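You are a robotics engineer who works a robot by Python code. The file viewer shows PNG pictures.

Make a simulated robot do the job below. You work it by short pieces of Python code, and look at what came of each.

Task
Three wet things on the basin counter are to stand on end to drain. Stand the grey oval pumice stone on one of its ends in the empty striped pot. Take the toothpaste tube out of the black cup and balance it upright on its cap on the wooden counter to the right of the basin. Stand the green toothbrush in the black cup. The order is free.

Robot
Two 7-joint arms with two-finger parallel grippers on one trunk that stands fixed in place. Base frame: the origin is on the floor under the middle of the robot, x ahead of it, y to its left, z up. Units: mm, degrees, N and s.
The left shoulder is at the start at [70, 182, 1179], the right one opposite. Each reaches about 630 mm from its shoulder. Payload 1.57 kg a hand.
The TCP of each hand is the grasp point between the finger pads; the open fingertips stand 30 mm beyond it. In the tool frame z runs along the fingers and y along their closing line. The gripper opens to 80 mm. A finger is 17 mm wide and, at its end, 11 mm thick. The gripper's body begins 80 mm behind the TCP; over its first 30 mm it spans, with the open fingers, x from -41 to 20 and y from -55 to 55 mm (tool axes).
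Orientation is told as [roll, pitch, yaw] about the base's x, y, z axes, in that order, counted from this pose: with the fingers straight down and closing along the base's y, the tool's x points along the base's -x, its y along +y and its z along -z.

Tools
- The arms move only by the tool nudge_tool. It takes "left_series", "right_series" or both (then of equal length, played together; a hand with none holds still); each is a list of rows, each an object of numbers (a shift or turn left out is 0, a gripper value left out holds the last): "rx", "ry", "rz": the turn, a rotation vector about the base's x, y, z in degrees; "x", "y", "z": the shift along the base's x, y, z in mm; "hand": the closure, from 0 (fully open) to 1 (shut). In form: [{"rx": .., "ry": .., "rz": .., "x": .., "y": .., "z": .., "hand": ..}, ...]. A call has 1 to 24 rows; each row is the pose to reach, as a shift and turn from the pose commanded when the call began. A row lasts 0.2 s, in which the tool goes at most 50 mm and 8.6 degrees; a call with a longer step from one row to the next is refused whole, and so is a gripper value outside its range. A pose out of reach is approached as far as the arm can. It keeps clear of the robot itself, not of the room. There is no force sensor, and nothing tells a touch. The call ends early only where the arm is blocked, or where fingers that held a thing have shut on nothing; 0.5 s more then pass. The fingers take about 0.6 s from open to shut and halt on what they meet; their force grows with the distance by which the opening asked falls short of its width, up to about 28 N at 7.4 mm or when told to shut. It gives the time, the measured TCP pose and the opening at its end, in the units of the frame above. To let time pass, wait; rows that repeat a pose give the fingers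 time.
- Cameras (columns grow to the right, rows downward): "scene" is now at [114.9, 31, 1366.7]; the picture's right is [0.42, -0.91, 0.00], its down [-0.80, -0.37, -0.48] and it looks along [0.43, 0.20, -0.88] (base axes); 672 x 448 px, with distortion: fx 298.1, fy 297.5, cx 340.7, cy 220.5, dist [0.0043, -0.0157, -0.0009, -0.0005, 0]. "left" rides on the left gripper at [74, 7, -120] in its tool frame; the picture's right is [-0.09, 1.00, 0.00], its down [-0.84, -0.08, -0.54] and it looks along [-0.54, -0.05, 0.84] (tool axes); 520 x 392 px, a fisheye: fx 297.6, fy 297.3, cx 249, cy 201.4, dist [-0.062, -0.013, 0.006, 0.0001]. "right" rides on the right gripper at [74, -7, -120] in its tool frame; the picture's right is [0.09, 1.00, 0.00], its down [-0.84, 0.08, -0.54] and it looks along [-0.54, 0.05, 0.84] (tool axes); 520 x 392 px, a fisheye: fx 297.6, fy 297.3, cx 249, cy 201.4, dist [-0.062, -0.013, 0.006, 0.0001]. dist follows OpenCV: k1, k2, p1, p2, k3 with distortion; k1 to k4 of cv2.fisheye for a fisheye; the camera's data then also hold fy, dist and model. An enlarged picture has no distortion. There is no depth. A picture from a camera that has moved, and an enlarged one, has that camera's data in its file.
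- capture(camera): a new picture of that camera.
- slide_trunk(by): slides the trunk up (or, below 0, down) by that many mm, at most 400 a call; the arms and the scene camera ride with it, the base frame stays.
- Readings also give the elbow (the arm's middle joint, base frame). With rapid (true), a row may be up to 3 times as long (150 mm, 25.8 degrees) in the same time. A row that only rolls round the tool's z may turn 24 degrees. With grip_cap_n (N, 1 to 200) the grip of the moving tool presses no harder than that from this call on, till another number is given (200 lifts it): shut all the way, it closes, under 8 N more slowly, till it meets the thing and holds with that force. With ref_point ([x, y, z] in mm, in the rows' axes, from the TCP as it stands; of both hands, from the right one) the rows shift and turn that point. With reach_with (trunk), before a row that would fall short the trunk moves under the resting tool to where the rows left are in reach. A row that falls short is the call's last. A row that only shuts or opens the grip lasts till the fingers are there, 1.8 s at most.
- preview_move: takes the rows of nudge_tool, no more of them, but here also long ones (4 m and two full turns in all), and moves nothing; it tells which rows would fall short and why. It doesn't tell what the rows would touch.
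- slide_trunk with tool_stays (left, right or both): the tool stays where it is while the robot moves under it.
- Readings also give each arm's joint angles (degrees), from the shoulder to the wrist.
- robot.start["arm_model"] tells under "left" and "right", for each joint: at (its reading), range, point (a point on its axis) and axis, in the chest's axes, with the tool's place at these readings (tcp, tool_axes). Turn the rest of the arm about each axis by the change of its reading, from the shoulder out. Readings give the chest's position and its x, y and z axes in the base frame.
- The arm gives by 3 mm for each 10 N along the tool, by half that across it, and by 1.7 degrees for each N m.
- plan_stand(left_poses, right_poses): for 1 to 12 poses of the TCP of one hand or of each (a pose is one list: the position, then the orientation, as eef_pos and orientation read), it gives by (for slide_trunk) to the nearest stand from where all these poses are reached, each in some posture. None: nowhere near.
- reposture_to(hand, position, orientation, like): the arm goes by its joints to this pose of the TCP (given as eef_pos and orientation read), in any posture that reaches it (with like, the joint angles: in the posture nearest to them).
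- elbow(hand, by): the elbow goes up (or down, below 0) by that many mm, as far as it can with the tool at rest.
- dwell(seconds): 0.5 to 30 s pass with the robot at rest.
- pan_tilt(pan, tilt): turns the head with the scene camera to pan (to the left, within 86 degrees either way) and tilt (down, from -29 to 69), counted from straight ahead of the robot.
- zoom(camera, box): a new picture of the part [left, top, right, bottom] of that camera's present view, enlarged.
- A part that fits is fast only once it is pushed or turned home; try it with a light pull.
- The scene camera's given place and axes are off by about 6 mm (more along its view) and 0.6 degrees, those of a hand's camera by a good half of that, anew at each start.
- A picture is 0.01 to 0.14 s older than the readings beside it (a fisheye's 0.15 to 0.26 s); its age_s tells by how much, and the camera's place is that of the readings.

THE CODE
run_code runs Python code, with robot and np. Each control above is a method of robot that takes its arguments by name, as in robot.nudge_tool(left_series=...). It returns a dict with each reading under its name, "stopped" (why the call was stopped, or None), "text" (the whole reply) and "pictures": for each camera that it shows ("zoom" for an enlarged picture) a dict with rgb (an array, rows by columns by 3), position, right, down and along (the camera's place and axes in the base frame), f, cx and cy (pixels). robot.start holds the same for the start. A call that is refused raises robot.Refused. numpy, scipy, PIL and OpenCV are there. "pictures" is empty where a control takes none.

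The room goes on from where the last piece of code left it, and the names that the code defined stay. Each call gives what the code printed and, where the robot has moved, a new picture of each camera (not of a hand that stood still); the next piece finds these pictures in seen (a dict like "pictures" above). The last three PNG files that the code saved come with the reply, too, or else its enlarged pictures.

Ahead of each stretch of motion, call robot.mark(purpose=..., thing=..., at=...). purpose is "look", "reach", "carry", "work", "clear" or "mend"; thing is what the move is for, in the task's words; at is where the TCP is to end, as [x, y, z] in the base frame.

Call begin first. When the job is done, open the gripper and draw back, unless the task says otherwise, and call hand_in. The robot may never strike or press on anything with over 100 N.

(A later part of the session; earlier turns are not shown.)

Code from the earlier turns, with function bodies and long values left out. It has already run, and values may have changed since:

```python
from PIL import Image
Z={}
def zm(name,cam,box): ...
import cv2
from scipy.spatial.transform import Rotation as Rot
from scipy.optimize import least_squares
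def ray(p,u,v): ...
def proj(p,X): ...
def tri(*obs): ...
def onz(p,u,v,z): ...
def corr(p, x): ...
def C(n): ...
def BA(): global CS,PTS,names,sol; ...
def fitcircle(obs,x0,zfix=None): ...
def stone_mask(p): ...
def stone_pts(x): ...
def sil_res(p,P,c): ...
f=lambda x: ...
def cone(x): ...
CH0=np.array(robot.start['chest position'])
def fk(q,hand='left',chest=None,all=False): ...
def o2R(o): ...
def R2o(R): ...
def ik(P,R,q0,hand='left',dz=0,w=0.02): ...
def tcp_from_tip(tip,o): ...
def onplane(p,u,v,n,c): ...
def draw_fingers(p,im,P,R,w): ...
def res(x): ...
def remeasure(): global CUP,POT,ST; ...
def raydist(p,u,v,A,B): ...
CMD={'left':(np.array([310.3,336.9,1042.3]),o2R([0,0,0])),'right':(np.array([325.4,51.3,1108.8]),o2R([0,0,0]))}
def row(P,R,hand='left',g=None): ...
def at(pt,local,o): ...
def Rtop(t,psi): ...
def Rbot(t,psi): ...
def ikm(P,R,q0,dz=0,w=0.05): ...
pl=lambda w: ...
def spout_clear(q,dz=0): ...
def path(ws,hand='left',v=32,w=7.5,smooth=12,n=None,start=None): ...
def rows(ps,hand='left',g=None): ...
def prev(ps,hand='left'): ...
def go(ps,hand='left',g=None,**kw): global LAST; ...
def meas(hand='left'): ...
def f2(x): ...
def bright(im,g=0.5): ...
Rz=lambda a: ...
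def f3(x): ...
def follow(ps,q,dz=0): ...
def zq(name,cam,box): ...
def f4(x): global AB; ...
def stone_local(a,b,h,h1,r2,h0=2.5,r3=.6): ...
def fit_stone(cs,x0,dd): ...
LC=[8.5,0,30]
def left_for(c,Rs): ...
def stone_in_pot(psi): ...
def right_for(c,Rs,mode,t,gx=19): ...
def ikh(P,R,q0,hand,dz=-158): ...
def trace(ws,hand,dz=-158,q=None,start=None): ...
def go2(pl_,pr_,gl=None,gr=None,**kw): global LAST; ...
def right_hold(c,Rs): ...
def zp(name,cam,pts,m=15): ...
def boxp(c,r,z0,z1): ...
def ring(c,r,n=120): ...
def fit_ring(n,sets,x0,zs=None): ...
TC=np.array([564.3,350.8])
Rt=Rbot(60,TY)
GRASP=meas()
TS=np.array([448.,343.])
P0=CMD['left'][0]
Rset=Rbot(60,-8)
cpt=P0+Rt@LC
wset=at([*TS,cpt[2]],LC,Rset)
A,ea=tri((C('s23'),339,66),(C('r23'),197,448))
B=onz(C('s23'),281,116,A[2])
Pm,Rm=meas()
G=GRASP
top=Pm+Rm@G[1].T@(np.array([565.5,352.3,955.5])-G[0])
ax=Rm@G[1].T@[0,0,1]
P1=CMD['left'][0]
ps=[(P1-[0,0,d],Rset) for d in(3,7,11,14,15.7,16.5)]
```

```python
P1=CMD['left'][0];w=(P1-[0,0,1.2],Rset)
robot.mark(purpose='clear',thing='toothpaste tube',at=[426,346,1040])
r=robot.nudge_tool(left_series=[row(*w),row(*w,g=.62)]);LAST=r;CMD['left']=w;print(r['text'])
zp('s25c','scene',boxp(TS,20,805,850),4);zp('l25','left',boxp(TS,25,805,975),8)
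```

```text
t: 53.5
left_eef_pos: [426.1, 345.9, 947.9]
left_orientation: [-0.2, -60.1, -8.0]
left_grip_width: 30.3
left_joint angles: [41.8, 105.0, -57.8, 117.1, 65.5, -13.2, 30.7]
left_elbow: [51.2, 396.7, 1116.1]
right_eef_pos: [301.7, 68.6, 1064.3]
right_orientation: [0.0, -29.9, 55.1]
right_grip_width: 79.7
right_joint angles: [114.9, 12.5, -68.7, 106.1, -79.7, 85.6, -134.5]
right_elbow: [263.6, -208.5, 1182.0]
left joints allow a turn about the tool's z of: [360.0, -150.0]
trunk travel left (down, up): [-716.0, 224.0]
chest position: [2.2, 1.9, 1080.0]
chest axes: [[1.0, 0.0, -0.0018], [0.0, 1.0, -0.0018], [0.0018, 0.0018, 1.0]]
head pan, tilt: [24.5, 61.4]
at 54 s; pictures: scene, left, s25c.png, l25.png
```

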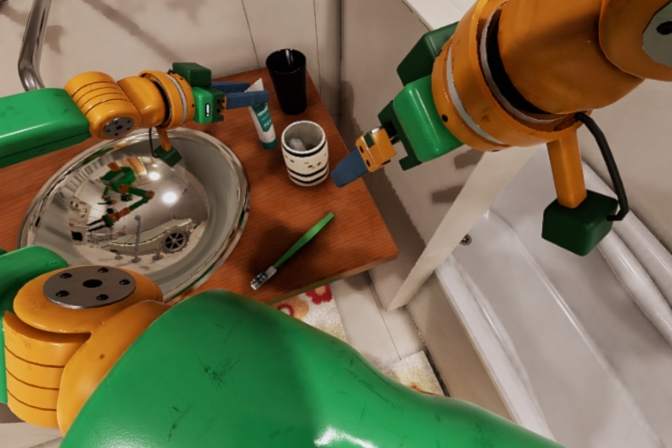

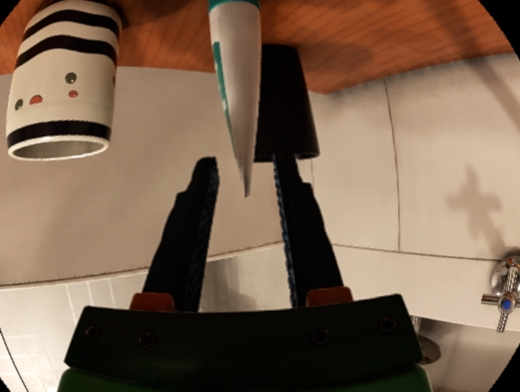

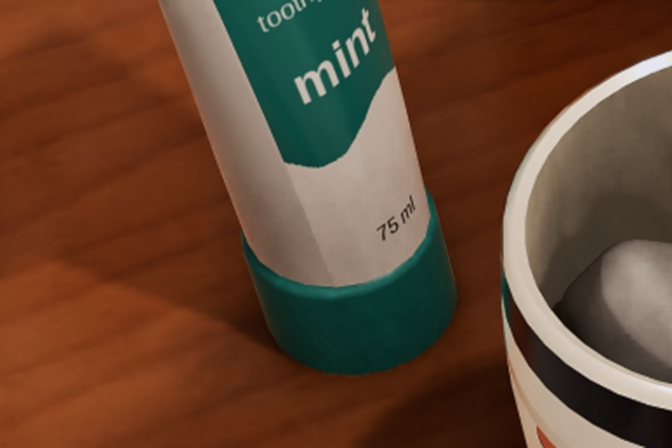

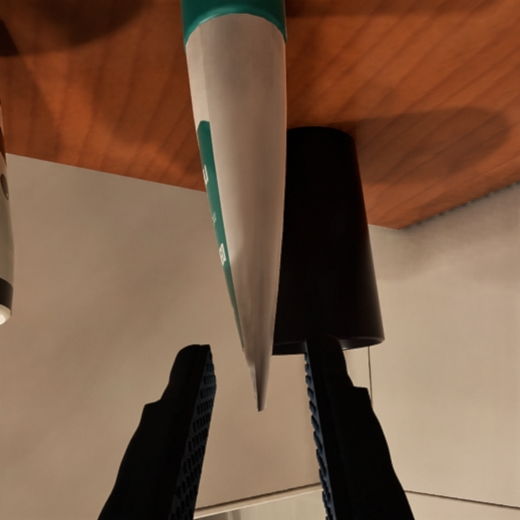

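```python
bp=[[350,150,815],[172,213,830]]
zp('s26','scene',bp,10);zp('r26','right',bp,10)
for n in('s26','r26'):print(proj(C(n),[PTS[k] for k in('tail','neck','t3')]))
```

```text
[[533.42  49.82]
 [256.76 305.85]
 [148.53 378.7 ]]
[[ 40.06 303.66]
 [335.25 254.35]
 [437.49 257.56]]
at 54 s; pictures: s26.png, r26.png
```

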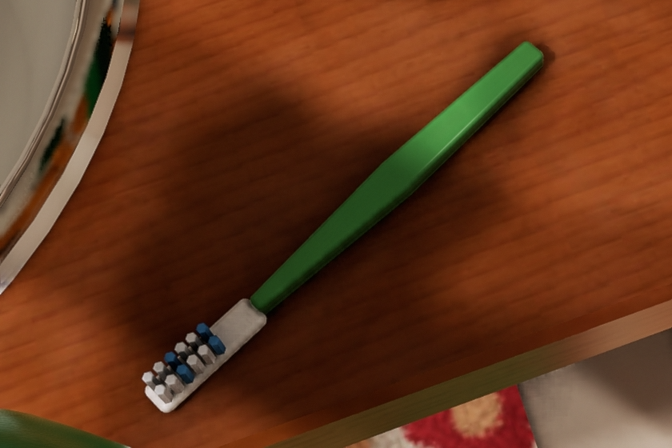

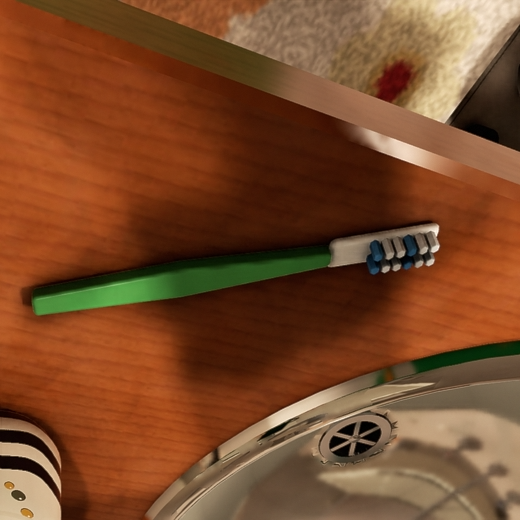

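```python
TAIL=np.array([345.5,153.1,816.5]);NECK=np.array([218.4,196,816.5]);bd=(TAIL-NECK)/np.linalg.norm(TAIL-NECK);BY=np.degrees(np.arctan2(bd[1],bd[0]));print(BY)
GL=120;GB=TAIL-GL*bd;GP=[2,0,26]
for dz in(50,90):
    print('dz',dz)
    for tp in(20,30):
        wb=at(GB,GP,Rbot(tp,BY))
        for q0 in([-30,50,0,120,40,-50,20],):
            q,e=ikm(*wb,np.array(q0,float),dz);print(' pick',tp,q.round(),round(e,1),fk(q,'left',CH0+[3,2.5,dz],True)[2][[3,5]].round().tolist())
        for psi,q0 in((-20,[50,40,0,40,70,-60,130]),(-5,[50,30,20,60,50,-60,130]),(30,[40,70,-50,70,70,-40,-150]),(40,[40,70,-50,70,70,-40,-150]),(45,[40,70,-50,70,70,-40,-150])):
            o=[]
            for z in(1065,937):
                q,e=ikm(*at([548,338,z],GP,Rtop(90-tp,psi)),np.array(q0,float),dz);o.append((q.round().tolist(),round(e,1)))
            print('   cup',psi,o,fk(q,'left',CH0+[3,2.5,dz],True)[2][[3,5]].round().tolist())
```

```text
-18.651056348839642
dz 50
 pick 20 [ -8.  67. -54. 133.  10. -58.  54.] 0.0 [[72.0, 379.0, 1126.0], [157.0, 217.0, 1039.0]]
   cup -20 [([30.0, 31.0, 26.0, 75.0, 65.0, -69.0, 128.0], np.float64(0.0)), ([32.0, 26.0, 30.0, 40.0, 77.0, -58.0, 90.0], np.float64(0.0))] [[190.0, 290.0, 1075.0], [339.0, 414.0, 1016.0]]
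   cup -5 [([32.0, 7.0, 41.0, 95.0, 34.0, -73.0, 135.0], np.float64(0.0)), ([18.0, 14.0, 30.0, 68.0, 61.0, -42.0, 115.0], np.float64(0.0))] [[157.0, 248.0, 1035.0], [326.0, 357.0, 1016.0]]
   cup 30 [([57.0, 55.0, -69.0, 103.0, 1.0, -75.0, -94.0], np.float64(0.0)), ([32.0, 39.0, -54.0, 78.0, -25.0, -57.0, -85.0], np.float64(0.0))] [[181.0, 307.0, 1081.0], [355.0, 227.0, 1016.0]]
   cup 40 [([55.0, 44.0, -63.0, 95.0, -4.0, -86.0, -95.0], np.float64(0.0)), ([33.0, 27.0, -46.0, 69.0, -31.0, -65.0, -88.0], np.float64(0.0))] [[196.0, 269.0, 1067.0], [378.0, 195.0, 1016.0]]
   cup 45 [([42.0, 28.0, -36.0, 90.0, -21.0, -87.0, -112.0], np.float64(0.0)), ([36.0, 22.0, -46.0, 63.0, -32.0, -68.0, -87.0], np.float64(0.0))] [[208.0, 252.0, 1068.0], [391.0, 181.0, 1016.0]]
 pick 30 [-10.  71. -64. 131. -16. -48.  75.] 0.0 [[67.0, 385.0, 1139.0], [122.0, 229.0, 1022.0]]
   cup -20 [([38.0, 31.0, 23.0, 74.0, 54.0, -78.0, 136.0], np.float64(0.0)), ([31.0, 28.0, 20.0, 50.0, 66.0, -58.0, 110.0], np.float64(0.0))] [[188.0, 296.0, 1078.0], [355.0, 408.0, 1053.0]]
   cup -5 [([42.0, 6.0, 41.0, 92.0, 19.0, -86.0, 136.0], np.float64(0.0)), ([27.0, 7.0, 40.0, 73.0, 35.0, -58.0, 124.0], np.float64(0.0))] [[187.0, 228.0, 1045.0], [343.0, 356.0, 1053.0]]
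   cup 30 [([73.0, 57.0, -79.0, 100.0, 21.0, -74.0, -98.0], np.float64(0.0)), ([45.0, 45.0, -66.0, 81.0, -2.0, -60.0, -90.0], np.float64(0.0))] [[198.0, 324.0, 1114.0], [370.0, 235.0, 1053.0]]
   cup 40 [([78.0, 48.0, -85.0, 93.0, 22.0, -84.0, -90.0], np.float64(0.0)), ([46.0, 36.0, -63.0, 74.0, -5.0, -70.0, -89.0], np.float64(0.0))] [[216.0, 296.0, 1103.0], [391.0, 206.0, 1053.0]]
   cup 45 [([76.0, 43.0, -81.0, 88.0, 20.0, -89.0, -89.0], np.float64(0.0)), ([47.0, 30.0, -60.0, 68.0, -7.0, -73.0, -89.0], np.float64(0.0))] [[225.0, 278.0, 1099.0], [403.0, 193.0, 1053.0]]
dz 90
 pick 20 [-11.  59. -52. 121.   7. -51.  50.] 0.0 [[62.0, 364.0, 1141.0], [157.0, 217.0, 1039.0]]
   cup -20 [([26.0, 30.0, 25.0, 68.0, 70.0, -63.0, 120.0], np.float64(0.0)), ([40.0, 30.0, 21.0, 12.0, 93.0, -52.0, 68.0], np.float64(7.1))] [[209.0, 300.0, 1140.0], [335.0, 406.0, 1022.0]]
   cup -5 [([26.0, 7.0, 40.0, 89.0, 39.0, -65.0, 130.0], np.float64(0.0)), ([20.0, 18.0, 23.0, 52.0, 81.0, -34.0, 97.0], np.float64(0.0))] [[161.0, 260.0, 1082.0], [326.0, 357.0, 1016.0]]
   cup 30 [([46.0, 51.0, -62.0, 97.0, -7.0, -70.0, -92.0], np.float64(0.0)), ([30.0, 32.0, -53.0, 63.0, -35.0, -50.0, -77.0], np.float64(0.0))] [[183.0, 284.0, 1106.0], [355.0, 227.0, 1016.0]]
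   cup 40 [([39.0, 36.0, -46.0, 90.0, -17.0, -79.0, -102.0], np.float64(0.0)), ([35.0, 22.0, -52.0, 53.0, -35.0, -58.0, -77.0], np.float64(0.0))] [[204.0, 251.0, 1105.0], [378.0, 195.0, 1016.0]]
   cup 45 [([37.0, 26.0, -37.0, 85.0, -26.0, -81.0, -106.0], np.float64(0.0)), ([39.0, 17.0, -55.0, 45.0, -34.0, -61.0, -73.0], np.float64(0.0))] [[219.0, 232.0, 1111.0], [391.0, 181.0, 1016.0]]
 pick 30 [-19.  61. -53. 118. -17. -40.  68.] 0.0 [[46.0, 367.0, 1149.0], [122.0, 229.0, 1022.0]]
   cup -20 [([34.0, 29.0, 24.0, 70.0, 55.0, -73.0, 129.0], np.float64(0.0)), ([40.0, 26.0, 30.0, 27.0, 63.0, -55.0, 90.0], np.float64(0.0))] [[210.0, 292.0, 1134.0], [355.0, 408.0, 1053.0]]
   cup -5 [([36.0, 6.0, 41.0, 89.0, 24.0, -78.0, 134.0], np.float64(0.0)), ([26.0, 10.0, 37.0, 61.0, 43.0, -48.0, 116.0], np.float64(0.0))] [[182.0, 238.0, 1085.0], [343.0, 356.0, 1053.0]]
   cup 30 [([63.0, 54.0, -74.0, 96.0, 14.0, -71.0, -95.0], np.float64(0.0)), ([40.0, 39.0, -63.0, 70.0, -10.0, -53.0, -87.0], np.float64(0.0))] [[198.0, 306.0, 1134.0], [370.0, 235.0, 1053.0]]
   cup 40 [([67.0, 46.0, -78.0, 90.0, 14.0, -81.0, -89.0], np.float64(0.0)), ([42.0, 29.0, -60.0, 61.0, -12.0, -62.0, -86.0], np.float64(0.0))] [[214.0, 275.0, 1126.0], [391.0, 206.0, 1053.0]]
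   cup 45 [([68.0, 41.0, -78.0, 85.0, 13.0, -85.0, -87.0], np.float64(0.0)), ([44.0, 24.0, -59.0, 55.0, -13.0, -64.0, -84.0], np.float64(0.0))] [[225.0, 257.0, 1127.0], [403.0, 193.0, 1053.0]]
at 54 s; pictures: none, as the robot has not moved
```

```python
robot.mark(purpose='clear',thing='toothpaste tube',at=[426,346,1123])
r=robot.slide_trunk(by=175);LAST=r;print(r['text'])
for h in CMD:CMD[h]=(CMD[h][0]+[0,0,175],CMD[h][1])
DZ=r['chest position'][2]-CH0[2]
for cam in('scene','right'):zp(cam[0]+'27',cam,boxp(POT,38,870,915),6)
```

```text
t: 56.1
left_eef_pos: [427.8, 346.9, 1123.1]
left_orientation: [-0.2, -60.1, -7.8]
left_grip_width: 30.3
left_joint angles: [41.6, 105.0, -57.3, 117.2, 65.6, -13.4, 30.8]
left_elbow: [53.3, 398.2, 1287.1]
right_eef_pos: [302.1, 68.2, 1240.1]
right_orientation: [0.2, -29.9, 55.0]
right_grip_width: 79.7
right_joint angles: [115.0, 12.5, -68.6, 105.8, -79.6, 85.7, -134.7]
right_elbow: [268.9, -209.8, 1354.0]
trunk travel left (down, up): [-891.0, 49.0]
chest position: [1.7, 1.4, 1254.0]
chest axes: [[1.0, 0.0, -0.002], [0.0, 1.0, -0.0018], [0.002, 0.0018, 1.0]]
head pan, tilt: [24.5, 61.4]
at 56 s; pictures: scene, right, left, s27.png, r27.png
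```

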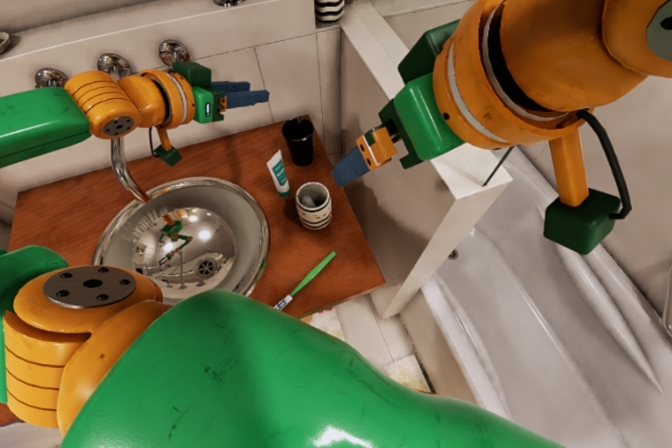

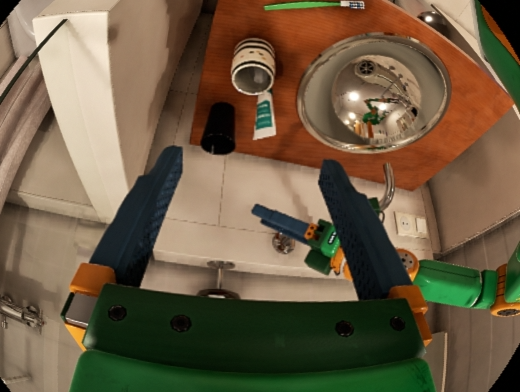

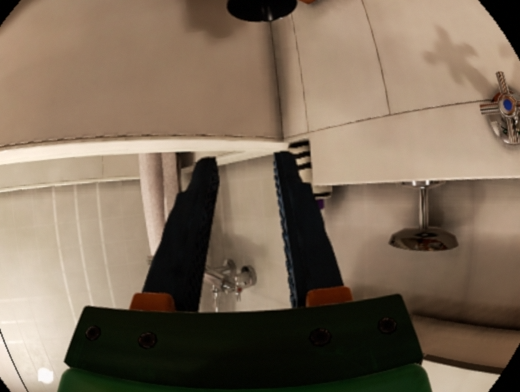

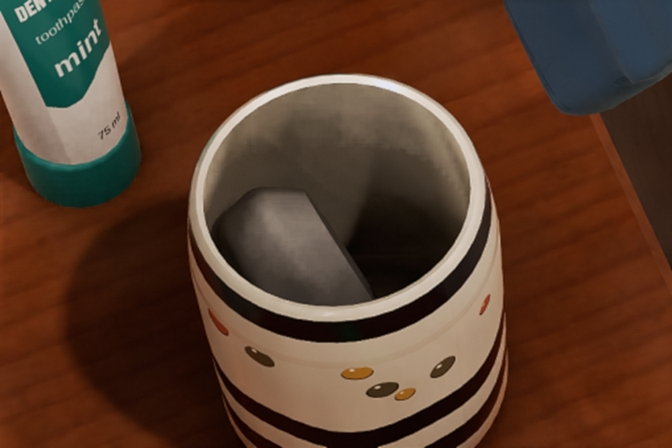

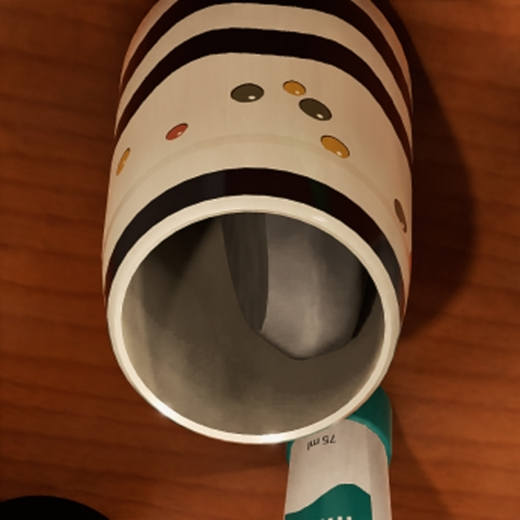

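```python
ob={'r27':[(220,218),(229,275),(246,316),(260,332),(268,280),(267,220),(264,322)],'r20':[(232,255),(245,298),(259,319),(265,300),(266,256)],'s27':[(303,192),(340,245),(373,296)],'s20':[(305,194),(331,233),(356,273)]}
tt=np.linspace(0,2*np.pi,80)
def face(x):
    Rs_=Rz(x[5])@Rot.from_euler('xy',x[3:5],degrees=True).as_matrix()@stone_in_pot(0)
    return x[:3]+np.stack([34*np.cos(tt),20.6*np.sin(tt),-14.7+0*tt],1)@Rs_.T,Rs_
so=least_squares(lambda x:np.r_[np.concatenate([sil_res(C(n),face(x)[0],np.array(p,float)) for n,p in ob.items()]),(x[2]-856)/2,x[4]/3],[408,238,857,-15,0.1,57]);print(so.x,so.fun.round(1),'tilt',np.degrees(np.arccos(face(so.x)[1][2,0])))
Rb=Rbot(30,BY);wb=at(GB,GP,Rb);wbp=(wb[0]+[0,0,42],Rb)
ps=path([(np.array([310,255,955.]),Rbot(38,-15)),wbp],v=36,smooth=35)
q=np.array(LAST['left_joint angles'])
for p in ps:
    q,e=ikh(*p,q,'left',DZ);print(p[0].round(),q.round(),round(e,1))
wu=at([549,336,1068],GP,Rtop(60,44));wd=at([549,336,937],GP,Rtop(60,44))
wm=at([370,235,1020],GP,Rbot(45,10)@Rz(90))
print(prev(ps+[wb,wbp,wm,wu,wd]))
trace([wb,wbp,wm,wu,wd],'left',DZ,q,wbp);
```

```text
[411.56 247.86 854.32 -13.68   4.71  51.82] [ 1.   1.2 -3.9 -3.3 -1.7  1.2 -2.6 -0.2  0.2  3.1 -0.2 -0.2  4.9  0.8  0.7 -0.5 -0.3  0.8 -0.8  1.6] tilt 14.454945457287957
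[ 421.  342. 1114.] [ 44. 105. -61. 119.  61. -14.  35.] 0.0
[ 409.  333. 1098.] [ 47. 105. -66. 122.  54. -15.  40.] 0.0
[ 392.  319. 1073.] [ 50. 105. -74. 126.  44. -17.  47.] 0.0
[ 375.  306. 1049.] [ 53. 104. -81. 130.  35. -20.  53.] 0.0
[ 357.  292. 1024.] [ 54. 103. -87. 132.  26. -23.  59.] 0.0
[ 340.  279. 1000.] [ 54. 101. -93. 134.  18. -26.  65.] 0.0
[321. 265. 977.] [ 53.  98. -98. 136.  10. -29.  70.] 0.0
[302. 250. 955.] [  50.   94. -102.  137.    1.  -34.   76.] 0.0
[281. 236. 934.] [  47.   90. -106.  138.   -6.  -38.   81.] 0.0
[259. 221. 914.] [  43.   85. -109.  138.  -13.  -44.   85.] 0.0
[240. 208. 898.] [  39.   80. -111.  137.  -17.  -49.   87.] 0.0
[228. 199. 887.] [  36.   77. -112.  136.  -19.  -52.   89.] 0.0
[221. 195. 882.] [  35.   75. -112.  136.  -20.  -53.   89.] 0.0
left hand would fall short: row 16, 17 (row 16: joint 4 at its end (1 is at the shoulder); short by 154.0 mm and 52.0 degrees; another posture of the arm reaches the last pose; with reach_with the robot looks for a place from which the rows are in reach)
     [  31.   67. -112.  123.  -26.  -50.   96.] 0.0 elbow,wrist [[119.0, 378.0, 1159.0], [122.0, 229.0, 1022.0]] cam [ 92. 239. 906.]
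     [  35.   75. -112.  136.  -20.  -53.   89.] 0.0 elbow,wrist [[110.0, 390.0, 1186.0], [122.0, 229.0, 1064.0]] cam [ 92. 239. 948.]
     [ 37.  69. -54. 141.  29. -84. -14.] 32.5 elbow,wrist [[140.0, 383.0, 1187.0], [243.0, 208.0, 1191.0]] cam [ 250.  298. 1127.]
     [ 68.  42. -75.  87.  14. -87. -91.] 20.2 elbow,wrist [[239.0, 315.0, 1193.0], [401.0, 193.0, 1184.0]] cam [ 485.  274. 1215.]
     [ 54.  30. -81.  61.   1. -68. -75.] 0.0 elbow,wrist [[237.0, 276.0, 1140.0], [401.0, 193.0, 1053.0]] cam [ 485.  274. 1084.]
at 56 s; pictures: scene
```

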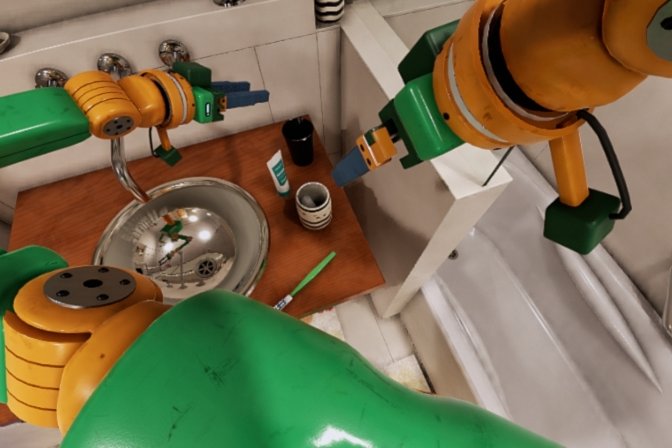

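```python
ps=path([(np.array([316,256,940.]),Rbot(38,-15)),wbp],v=36,smooth=35)
TB=Rb.T@(np.array([TAIL,TAIL-180*bd])-wb[0]).T  # brush ends in tool
def by_wrist(W,t,psi,roll):
    R=Rbot(t,psi)@Rz(roll);return np.array(W,float)+210*R[:,2],R
def carry_path(wb,wu):
    ws=[(wb[0]+[8,0,45],wb[1]),by_wrist([185,222,1125],35,-5,35),by_wrist([255,214,1180],42,10,80),by_wrist([330,205,1205],51,28,135),wu]
    return path(ws,start=wb,v=36,w=7.6,smooth=10)
cp=carry_path(wb,wu)
def clear_report(cp,q):
  for p in cp:
    q,e=ikh(*p,q,'left',DZ);E=(p[1]@TB).T+p[0];B=np.linspace(E[0],E[1],30)
    H=p[0]+np.array([[xx,yy,zz] for xx in(-41,20) for yy in(-45,0,45) for zz in(-80,-110)]+[[0,0,30],[0,0,-30],[92,7,-128]])@p[1].T
    def dcyl(X,c,r,z):return np.hypot(np.maximum(np.linalg.norm(X[:,:2]-c[:2],axis=1)-r,0),np.maximum(X[:,2]-z,0)).min().round()
    Pr,Rr=meas('right');FR=Pr+np.array([[0,yy,zz] for yy in(-50,50) for zz in(30,0,-40,-80)])@Rr.T
    ARM=np.vstack([H,p[0]-210*p[1][:,2],B])
    print(q.round(),round(e,1),'tail',E[0].round(),'pot',dcyl(np.vstack([B,H]),POT,38,910),'tube',dcyl(np.vstack([B,H]),TS,24,949),'cup',dcyl(B,CUP,39,917),'R',np.linalg.norm(ARM[:,None]-FR,axis=2).min().round())
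clear_report(cp,np.array([31,67,-112,123,-26,-50,96.]));print(len(cp))
print(prev(ps[1::2]+[wbp,wb]+cp[1::2]+[wu,wd]))
```

```text
[  32.   69. -112.  126.  -24.  -51.   94.] 0.0 tail [349. 153. 827.] pot 65.0 tube 191.0 cup 255.0 R 262.0
[  36.   72. -112.  131.  -19.  -53.   88.] 0.0 tail [356. 152. 848.] pot 62.0 tube 188.0 cup 250.0 R 244.0
[  41.   76. -111.  138.  -12.  -55.   79.] 0.0 tail [370. 150. 875.] pot 56.0 tube 184.0 cup 241.0 R 220.0
[  46.   77. -109.  141.   -5.  -58.   68.] 0.4 tail [387. 148. 897.] pot 51.0 tube 178.0 cup 232.0 R 198.0
[  50.   78. -105.  141.    2.  -58.   57.] 6.0 tail [405. 145. 916.] pot 43.0 tube 167.0 cup 222.0 R 179.0
[  54.   78. -100.  141.   10.  -60.   46.] 7.7 tail [421. 143. 931.] pot 38.0 tube 153.0 cup 214.0 R 161.0
[ 57.  77. -97. 141.  17. -64.  36.] 6.1 tail [435. 143. 943.] pot 41.0 tube 135.0 cup 205.0 R 145.0
[ 61.  76. -95. 141.  20. -69.  27.] 2.0 tail [449. 144. 952.] pot 51.0 tube 119.0 cup 195.0 R 132.0
[ 65.  74. -93. 140.  24. -71.  19.] 0.0 tail [462. 147. 960.] pot 61.0 tube 105.0 cup 184.0 R 121.0
[ 68.  72. -92. 137.  27. -73.  10.] 0.0 tail [474. 151. 966.] pot 71.0 tube 96.0 cup 173.0 R 113.0
[ 72.  70. -92. 134.  29. -75.   1.] 0.0 tail [484. 158. 968.] pot 77.0 tube 93.0 cup 164.0 R 107.0
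[ 75.  68. -92. 131.  31. -77.  -7.] 0.0 tail [492. 167. 967.] pot 81.0 tube 92.0 cup 154.0 R 104.0
[ 77.  66. -93. 128.  32. -79. -15.] 0.0 tail [500. 178. 965.] pot 82.0 tube 93.0 cup 144.0 R 103.0
[ 80.  64. -94. 124.  32. -80. -23.] 0.0 tail [507. 191. 963.] pot 84.0 tube 96.0 cup 133.0 R 104.0
[ 82.  62. -95. 121.  32. -81. -30.] 0.0 tail [515. 205. 962.] pot 86.0 tube 98.0 cup 121.0 R 106.0
[ 84.  59. -96. 117.  32. -81. -38.] 0.0 tail [522. 221. 960.] pot 88.0 tube 98.0 cup 107.0 R 111.0
[ 86.  57. -98. 112.  32. -82. -45.] 0.0 tail [528. 238. 957.] pot 91.0 tube 95.0 cup 89.0 R 117.0
[ 87.  54. -99. 108.  31. -82. -52.] 0.0 tail [533. 258. 953.] pot 95.0 tube 89.0 cup 70.0 R 124.0
[  88.   51. -101.  102.   31.  -82.  -58.] 0.0 tail [537. 278. 949.] pot 102.0 tube 82.0 cup 51.0 R 132.0
[  89.   47. -104.   97.   31.  -82.  -64.] 0.0 tail [541. 299. 947.] pot 112.0 tube 78.0 cup 35.0 R 141.0
[  89.   44. -105.   92.   30.  -82.  -70.] 0.0 tail [545. 317. 947.] pot 124.0 tube 76.0 cup 30.0 R 149.0
[  89.   43. -107.   89.   29.  -81.  -73.] 0.0 tail [548. 330. 947.] pot 133.0 tube 76.0 cup 30.0 R 152.0
[  90.   42. -107.   87.   29.  -81.  -75.] 0.0 tail [549. 336. 948.] pot 138.0 tube 77.0 cup 31.0 R 153.0
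23
every row is in reach
at 56 s; pictures: scene
```

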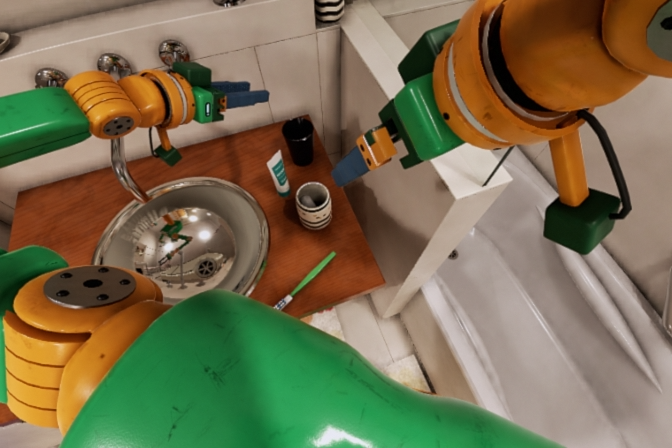

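```python
robot.mark(purpose='reach',thing='green toothbrush',at=[float(v) for v in wb[0]])
wbp=(wb[0]+[0,0,30],Rb)
ps=path([(np.array([316,256,935.]),Rbot(38,-15)),(wb[0]+[12,8,55],Rb),wbp],v=34,smooth=18);print(prev(ps+[wb]))
r=go(ps)
zq('l28','left',[170,30,330,290]);zp('s28','scene',[[260,180,815],[172,213,815],[230,192,870]],10)
print(proj(C('l28'),[PTS[k] for k in('tail','neck','t1','t2','t3','t4')]))
```

```text
every row is in reach
cmd [221.1 195.1 870. ] [  0.  -30.  -18.7]
t: 59.4
left_eef_pos: [220.7, 194.3, 870.7]
left_orientation: [0.0, -30.2, -18.9]
left_grip_width: 30.3
left_joint angles: [31.1, 73.4, -109.3, 132.2, -21.8, -52.0, 90.2]
left_elbow: [106.0, 383.2, 1181.2]
right_eef_pos: [303.5, 68.6, 1239.9]
right_orientation: [0.2, -29.8, 55.0]
right_grip_width: 79.7
right_joint angles: [115.0, 12.3, -68.6, 105.5, -79.6, 85.8, -134.8]
right_elbow: [260.6, -208.9, 1354.0]
left joints allow a turn about the tool's z of: [280.0, -90.0]
trunk travel left (down, up): [-891.0, 49.0]
chest position: [1.8, 1.8, 1253.7]
chest axes: [[1.0, 0.0, -0.0016], [0.0, 1.0, -0.0013], [0.0016, 0.0013, 1.0]]
head pan, tilt: [24.5, 61.4]
[[273.15 378.95]
 [247.66 198.85]
 [251.91 168.7 ]
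 [230.09 169.06]
 [244.56 100.01]
 [219.96 101.03]]
at 59 s; pictures: scene, left, l28.png, s28.png
```

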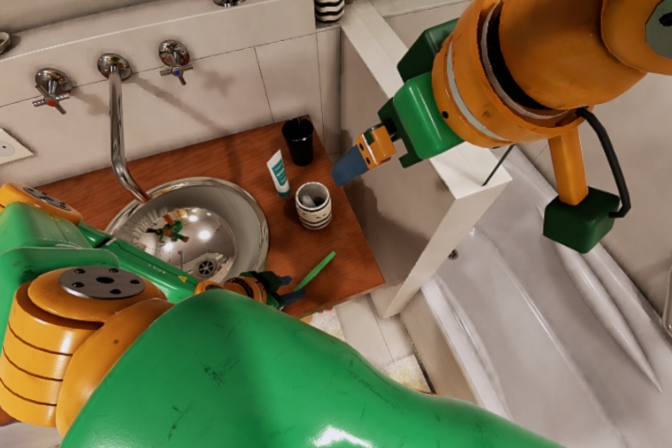

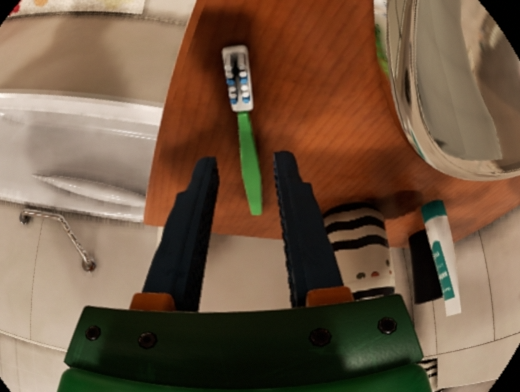

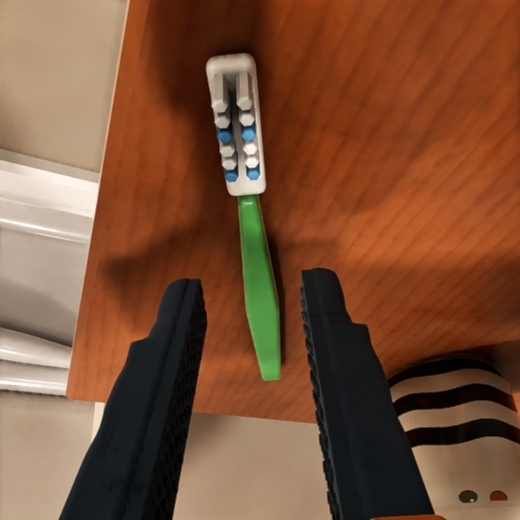

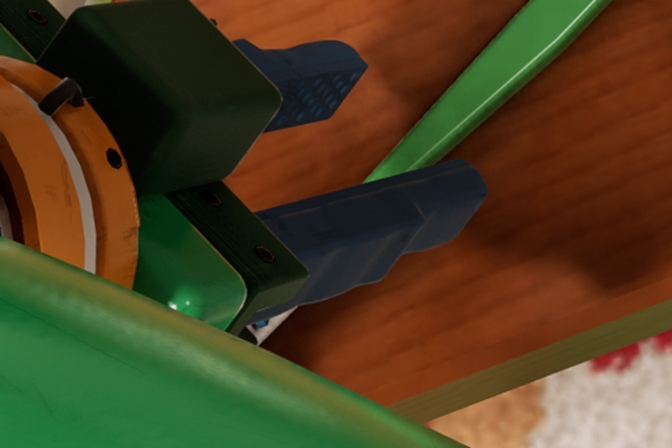

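```python
wb2=(wb[0]+[0.3,0.7,3.3],Rb)
ps=path([wb2],v=10)
r=robot.nudge_tool(left_series=rows(ps,g=(.62,.74))+[row(*wb2,g=.74),row(*wb2,g=1.0)],grip_cap_n=22);LAST=r;CMD['left']=wb2;print(wb2[0]);print(r['text'])
zq('l29','left',[170,30,330,290]);zp('s29','scene',[[350,150,815],[172,213,815],[230,192,850]],10)
```

```text
[221.43 195.78 843.32]
t: 62.0
left_eef_pos: [220.7, 194.5, 844.8]
left_orientation: [0.3, -30.2, -19.0]
left_grip_width: 7.1
left_joint angles: [31.7, 68.2, -112.4, 124.1, -25.2, -50.2, 95.6]
left_elbow: [119.8, 376.5, 1165.1]
right_eef_pos: [303.2, 68.3, 1240.0]
right_orientation: [0.2, -29.8, 55.0]
right_grip_width: 79.7
right_joint angles: [114.9, 12.3, -68.7, 105.6, -79.8, 85.7, -134.7]
right_elbow: [260.6, -208.9, 1354.0]
left joints allow a turn about the tool's z of: [280.0, -220.0]
trunk travel left (down, up): [-891.0, 49.0]
chest position: [1.1, 0.7, 1254.0]
chest axes: [[1.0, -0.0001, -0.0012], [0.0001, 1.0, -0.0008], [0.0012, 0.0008, 1.0]]
head pan, tilt: [24.5, 61.4]
at 62 s; pictures: scene, left, l29.png, s29.png
```

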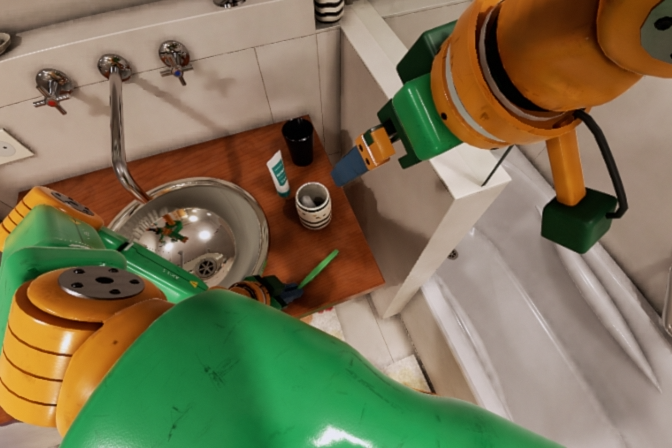

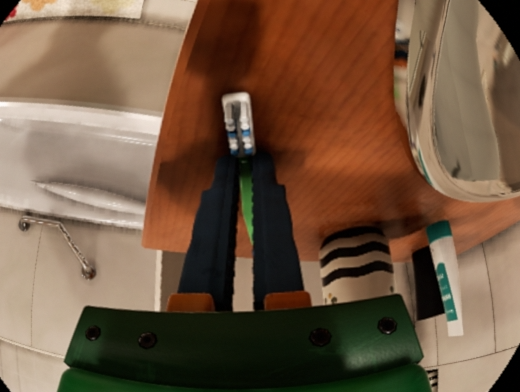

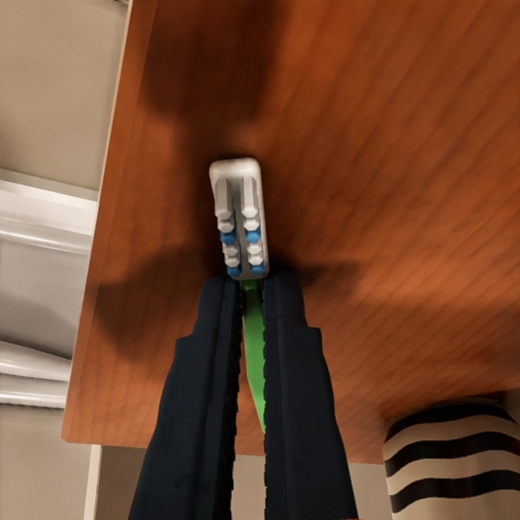

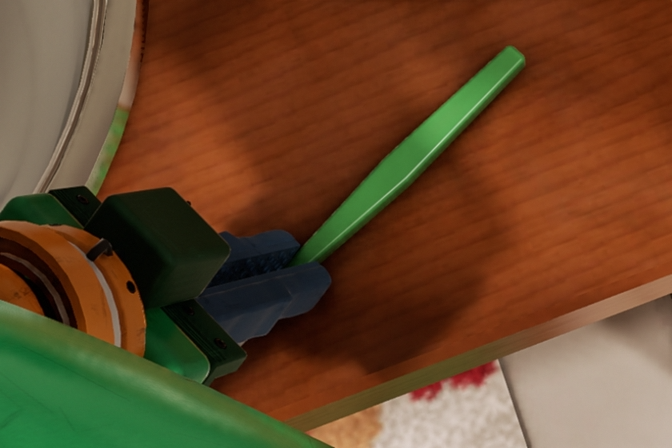

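```python
zp('r29','right',[[360,145,815],[172,213,815],[230,192,870]],10)
print(proj(C('s29'),PTS['tail']),proj(C('l29'),[PTS[k] for k in('tail','neck','t1','t3')]),proj(C('r29'),[PTS[k] for k in('tail','t3')]))
Pm,Rm=meas();print(onplane(C('s29'),516,54,Rm[:,1],Rm[:,1]@Pm),onz(C('s29'),516,54,820.7))
```

```text
[[499.   62.3]] [[275.68 425.45]
 [249.18 266.52]
 [254.04 243.39]
 [246.04 180.77]] [[ 73.26 288.4 ]
 [449.   224.31]]
[352.21 149.74 815.44] [350.25 148.77 820.7 ]
at 62 s; pictures: r29.png
```

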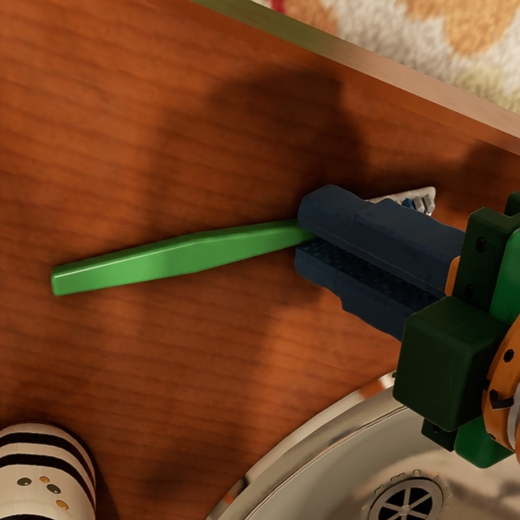

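```python
robot.mark(purpose='carry',thing='green toothbrush',at=[float(v) for v in wd[0]])
P0=CMD['left'][0]
r=go(path([(P0+[5,-1,24],Rb)],v=10))
zq('l30','left',[170,30,330,290]);zp('s30','scene',[[360,150,815],[172,213,815],[230,192,880],[360,150,845]],10);zp('r30','right',[[365,145,815],[172,213,815],[230,192,890]],10)
```

```text
cmd [226.4 194.8 867.3] [  0.  -30.  -18.7]
t: 63.5
left_eef_pos: [227.5, 194.4, 867.5]
left_orientation: [0.2, -30.0, -19.0]
left_grip_width: 7.0
left_joint angles: [34.6, 72.2, -111.7, 130.9, -20.3, -51.5, 90.5]
left_elbow: [110.6, 382.2, 1180.1]
right_eef_pos: [303.4, 68.7, 1240.0]
right_orientation: [0.2, -29.8, 55.0]
right_grip_width: 79.7
right_joint angles: [114.9, 12.4, -68.7, 105.7, -79.7, 85.7, -134.7]
right_elbow: [267.2, -210.7, 1353.5]
left joints allow a turn about the tool's z of: [280.0, -90.0]
trunk travel left (down, up): [-891.0, 49.0]
chest position: [2.3, 1.5, 1254.1]
chest axes: [[1.0, 0.0, -0.0016], [0.0, 1.0, -0.0014], [0.0016, 0.0014, 1.0]]
head pan, tilt: [24.5, 61.4]
at 63 s; pictures: scene, left, l30.png, s30.png, r30.png
```

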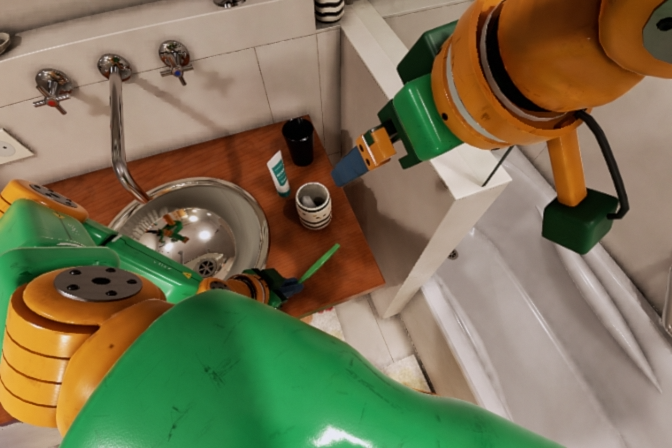

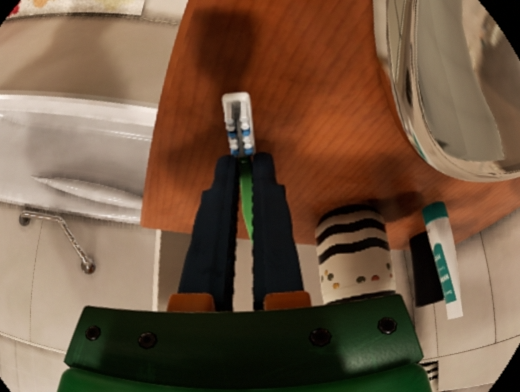

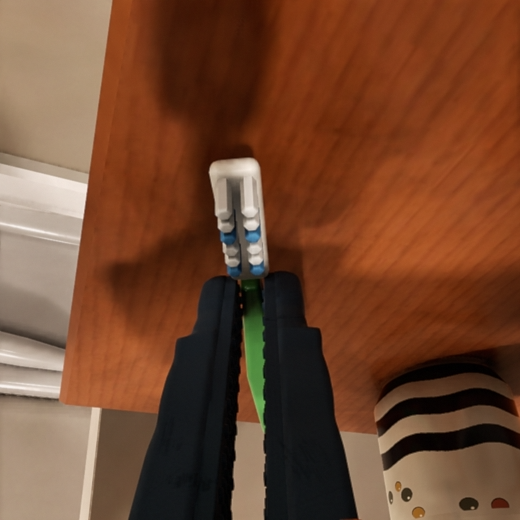

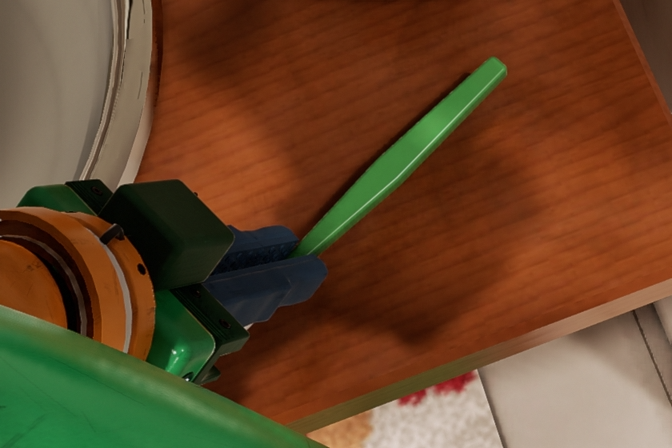

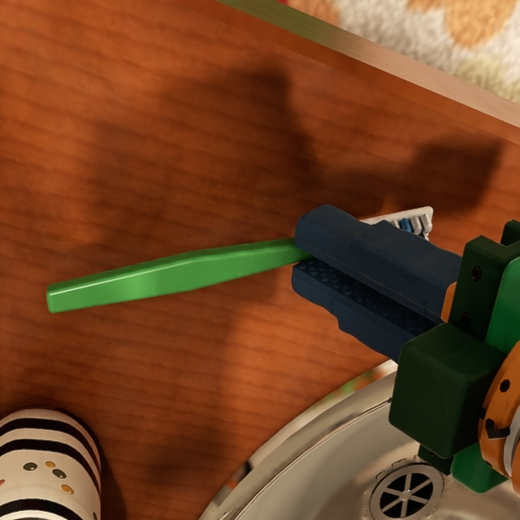

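```python
Pm,Rm=meas()
tl=np.array([351.7,148.3,817.5])-[220.7,194.5,844.8];bd2=Rz(-19.2)[:,0]
Rgr=o2R([0.3,-30.2,-19.0]);TB=Rgr.T@np.array([tl,tl-180*bd2]).T
print(proj(C('s30'),Pm+Rm@TB[:,0]+[0,0,3]),proj(C('r30'),Pm+Rm@TB[:,0]+[0,0,3]))
hd=Rz(42)[:,0];foot=CUP[:3]+7*hd
Rc=Rtop(49.5,42);wu=at([*foot[:2],942],TB[:,0],Rc)
ws=[(CMD['left'][0]+[25,-4,25],Rb),by_wrist([205,220,1112],35,-5,33),by_wrist([290,215,1170],41,10,80),by_wrist([375,225,1210],46,27,135),wu]
cp=path(ws,v=36,w=7.6,smooth=9,n=24)
clear_report(cp,np.array(LAST['left_joint angles']))
print(max(np.degrees(Rot.from_matrix(a[1]@b[1].T).magnitude()) for a,b in zip(cp[1:],cp[:-1])),[round(np.linalg.norm([r_[k] for k in('rx','ry','rz')])) for r_ in rows(cp)])
print(prev(cp))
```

```text
[[502.12  60.37]] [[ 47.68 304.77]]
[  36.   72. -111.  132.  -18.  -52.   88.] 0.0 tail [365. 148. 847.] pot 61.0 tube 188.0 cup 246.0 R 240.0
[  40.   73. -110.  135.  -11.  -53.   83.] 0.0 tail [379. 146. 860.] pot 56.0 tube 185.0 cup 238.0 R 223.0
[  46.   74. -109.  137.   -4.  -55.   75.] 0.0 tail [399. 144. 878.] pot 51.0 tube 178.0 cup 227.0 R 202.0
[  51.   74. -108.  137.    2.  -57.   66.] 0.0 tail [418. 142. 893.] pot 42.0 tube 169.0 cup 217.0 R 185.0
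[  56.   74. -107.  137.    7.  -59.   57.] 0.0 tail [436. 140. 907.] pot 30.0 tube 155.0 cup 208.0 R 170.0
[  61.   73. -106.  136.   12.  -61.   49.] 0.0 tail [452. 139. 917.] pot 19.0 tube 139.0 cup 199.0 R 156.0
[  65.   72. -105.  135.   17.  -63.   40.] 0.0 tail [466. 139. 926.] pot 22.0 tube 122.0 cup 188.0 R 142.0
[  70.   70. -104.  133.   22.  -64.   31.] 0.0 tail [479. 140. 933.] pot 33.0 tube 102.0 cup 175.0 R 131.0
[  74.   69. -104.  131.   26.  -66.   22.] 0.0 tail [493. 142. 940.] pot 44.0 tube 84.0 cup 162.0 R 123.0
[  77.   67. -103.  128.   29.  -66.   14.] 0.0 tail [505. 145. 946.] pot 56.0 tube 72.0 cup 150.0 R 118.0
[  81.   65. -103.  124.   32.  -67.    5.] 0.0 tail [515. 151. 949.] pot 68.0 tube 69.0 cup 139.0 R 116.0
[  84.   64. -104.  121.   35.  -67.   -3.] 0.0 tail [523. 159. 949.] pot 77.0 tube 72.0 cup 130.0 R 118.0
[  87.   62. -104.  117.   37.  -68.  -12.] 0.0 tail [529. 170. 947.] pot 84.0 tube 78.0 cup 122.0 R 122.0
[  89.   60. -105.  113.   40.  -68.  -20.] 0.0 tail [535. 183. 945.] pot 91.0 tube 84.0 cup 114.0 R 128.0
[  91.   58. -106.  109.   41.  -68.  -28.] 0.0 tail [541. 196. 944.] pot 97.0 tube 91.0 cup 105.0 R 135.0
[  93.   56. -107.  105.   42.  -68.  -36.] 0.0 tail [547. 212. 943.] pot 103.0 tube 97.0 cup 95.0 R 143.0
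[  95.   54. -108.  100.   43.  -67.  -44.] 0.0 tail [552. 229. 943.] pot 107.0 tube 101.0 cup 84.0 R 153.0
[  96.   51. -109.   95.   45.  -66.  -53.] 0.0 tail [556. 248. 941.] pot 111.0 tube 102.0 cup 68.0 R 165.0
[  97.   49. -111.   89.   47.  -66.  -62.] 0.0 tail [559. 269. 939.] pot 116.0 tube 100.0 cup 49.0 R 178.0
[  98.   46. -112.   82.   49.  -64.  -71.] 0.0 tail [561. 291. 938.] pot 125.0 tube 97.0 cup 30.0 R 191.0
[  98.   43. -113.   75.   51.  -63.  -80.] 0.0 tail [564. 315. 938.] pot 137.0 tube 95.0 cup 21.0 R 202.0
[  98.   40. -114.   68.   52.  -62.  -87.] 0.0 tail [567. 335. 939.] pot 149.0 tube 95.0 cup 22.0 R 210.0
[  97.   38. -114.   64.   53.  -61.  -93.] 0.0 tail [569. 349. 941.] pot 159.0 tube 97.0 cup 24.0 R 215.0
[  97.   37. -115.   61.   54.  -60.  -95.] 0.0 tail [570. 356. 942.] pot 164.0 tube 99.0 cup 25.0 R 218.0
6.841385884067537 [1, 2, 7, 13, 20, 27, 33, 40, 47, 54, 60, 67, 73, 80, 86, 93, 99, 105, 112, 118, 124, 129, 133, 134]
every row is in reach
at 63 s; pictures: scene
```

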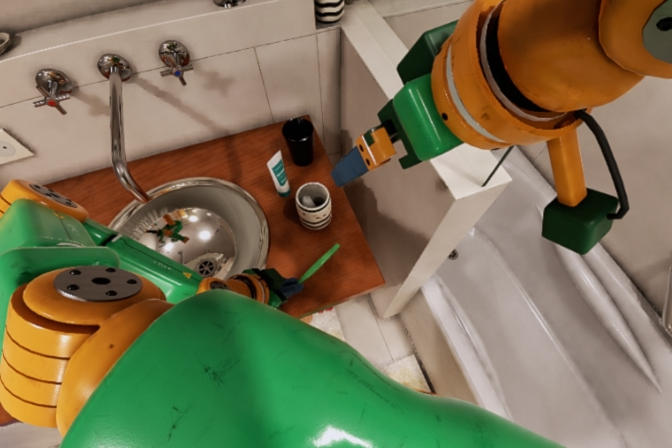

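```python
ws=[(CMD['left'][0]+[28,-5,30],Rbot(33,BY)),by_wrist([192,220,1112],43,-8,33),by_wrist([280,215,1170],47,8,80),by_wrist([370,225,1210],49,26,135),wu]
cp=path(ws,v=36,w=7.6,smooth=9,n=24)
clear_report(cp,np.array(LAST['left_joint angles']));print(prev(cp))
```

```text
[  36.   73. -111.  132.  -19.  -52.   89.] 0.0 tail [365. 147. 849.] pot 61.0 tube 188.0 cup 246.0 R 240.0
[  39.   74. -110.  135.  -16.  -53.   86.] 0.0 tail [380. 144. 867.] pot 58.0 tube 186.0 cup 239.0 R 225.0
[  43.   75. -109.  137.  -12.  -55.   79.] 0.0 tail [400. 139. 892.] pot 54.0 tube 182.0 cup 229.0 R 206.0
[  47.   75. -108.  139.   -9.  -57.   72.] 0.0 tail [419. 134. 912.] pot 48.0 tube 175.0 cup 223.0 R 193.0
[  51.   75. -107.  140.   -6.  -58.   64.] 0.0 tail [436. 129. 931.] pot 41.0 tube 164.0 cup 218.0 R 181.0
[  55.   75. -106.  139.   -2.  -59.   56.] 0.0 tail [451. 126. 945.] pot 37.0 tube 149.0 cup 211.0 R 168.0
[  60.   74. -104.  139.    3.  -61.   47.] 0.0 tail [466. 125. 955.] pot 39.0 tube 130.0 cup 200.0 R 154.0
[  65.   73. -103.  137.   10.  -62.   38.] 0.0 tail [480. 127. 961.] pot 50.0 tube 110.0 cup 186.0 R 140.0
[  69.   72. -103.  135.   15.  -64.   28.] 0.0 tail [494. 131. 966.] pot 62.0 tube 91.0 cup 172.0 R 129.0
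[  74.   70. -102.  132.   19.  -65.   20.] 0.0 tail [508. 136. 970.] pot 73.0 tube 80.0 cup 160.0 R 120.0
[  77.   68. -102.  129.   23.  -66.   11.] 0.0 tail [520. 142. 972.] pot 84.0 tube 78.0 cup 149.0 R 116.0
[  81.   66. -102.  125.   27.  -67.    2.] 0.0 tail [529. 151. 970.] pot 93.0 tube 83.0 cup 141.0 R 115.0
[  84.   64. -103.  121.   30.  -67.   -7.] 0.0 tail [536. 163. 967.] pot 100.0 tube 89.0 cup 133.0 R 118.0
[  87.   62. -103.  117.   33.  -68.  -16.] 0.0 tail [542. 176. 962.] pot 105.0 tube 96.0 cup 124.0 R 123.0
[  89.   60. -104.  113.   36.  -68.  -25.] 0.0 tail [548. 191. 958.] pot 110.0 tube 101.0 cup 115.0 R 129.0
[  92.   58. -105.  108.   37.  -68.  -33.] 0.0 tail [554. 208. 955.] pot 114.0 tube 106.0 cup 104.0 R 138.0
[  93.   56. -106.  103.   39.  -68.  -42.] 0.0 tail [559. 226. 953.] pot 117.0 tube 110.0 cup 91.0 R 147.0
[  95.   53. -108.   98.   41.  -67.  -50.] 0.0 tail [562. 246. 950.] pot 119.0 tube 109.0 cup 74.0 R 159.0
[  96.   50. -109.   91.   44.  -66.  -60.] 0.0 tail [564. 267. 946.] pot 123.0 tube 106.0 cup 54.0 R 173.0
[  97.   47. -110.   84.   46.  -65.  -69.] 0.0 tail [565. 290. 942.] pot 129.0 tube 101.0 cup 34.0 R 187.0
[  97.   44. -111.   76.   49.  -63.  -79.] 0.0 tail [567. 314. 941.] pot 139.0 tube 98.0 cup 24.0 R 201.0
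[  97.   40. -112.   69.   51.  -62.  -87.] 0.0 tail [568. 335. 941.] pot 151.0 tube 96.0 cup 24.0 R 209.0
[  97.   38. -113.   64.   52.  -61.  -93.] 0.0 tail [569. 349. 941.] pot 159.0 tube 97.0 cup 24.0 R 215.0
[  96.   37. -113.   61.   53.  -61.  -96.] 0.0 tail [570. 356. 942.] pot 164.0 tube 99.0 cup 25.0 R 218.0
every row is in reach
at 63 s; pictures: scene
```

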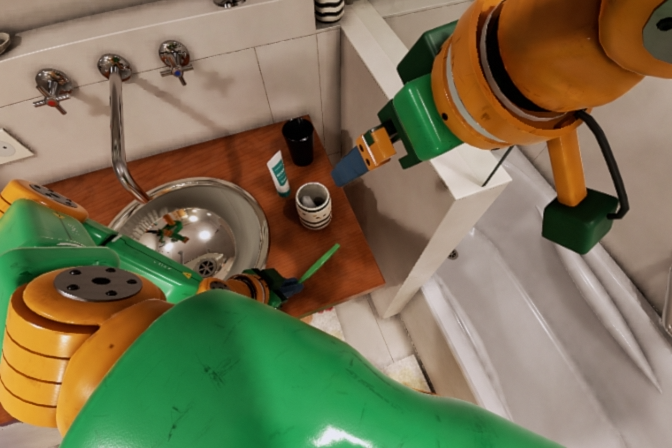

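```python
robot.mark(purpose='carry',thing='green toothbrush',at=[float(v) for v in wu[0]-[0,0,126]])
r=go(cp)
for cam in('scene','right','left'):zp(cam[0]+'31',cam,boxp(CUP,42,900,1000 if cam!='left' else 1100),8)
```

```text
cmd [ 569.3  353.8 1083.5] [   0.    49.5 -138. ]
t: 68.7
left_eef_pos: [569.5, 353.3, 1084.2]
left_orientation: [0.5, 49.3, -137.7]
left_grip_width: 6.6
left_joint angles: [96.7, 37.2, -113.4, 61.7, 53.1, -60.5, -95.9]
left_elbow: [258.9, 297.5, 1265.4]
right_eef_pos: [303.6, 68.6, 1239.9]
right_orientation: [0.2, -29.8, 55.0]
right_grip_width: 79.7
right_joint angles: [114.9, 12.3, -68.4, 106.1, -79.8, 85.9, -134.2]
right_elbow: [264.8, -206.0, 1355.4]
left joints allow a turn about the tool's z of: [80.0, -340.0]
trunk travel left (down, up): [-891.0, 49.0]
chest position: [5.3, 1.1, 1254.8]
chest axes: [[1.0, 0.0, -0.0032], [0.0, 1.0, -0.0013], [0.0032, 0.0013, 1.0]]
head pan, tilt: [24.5, 61.4]
at 69 s; pictures: scene, left, s31.png, r31.png, l31.png
```

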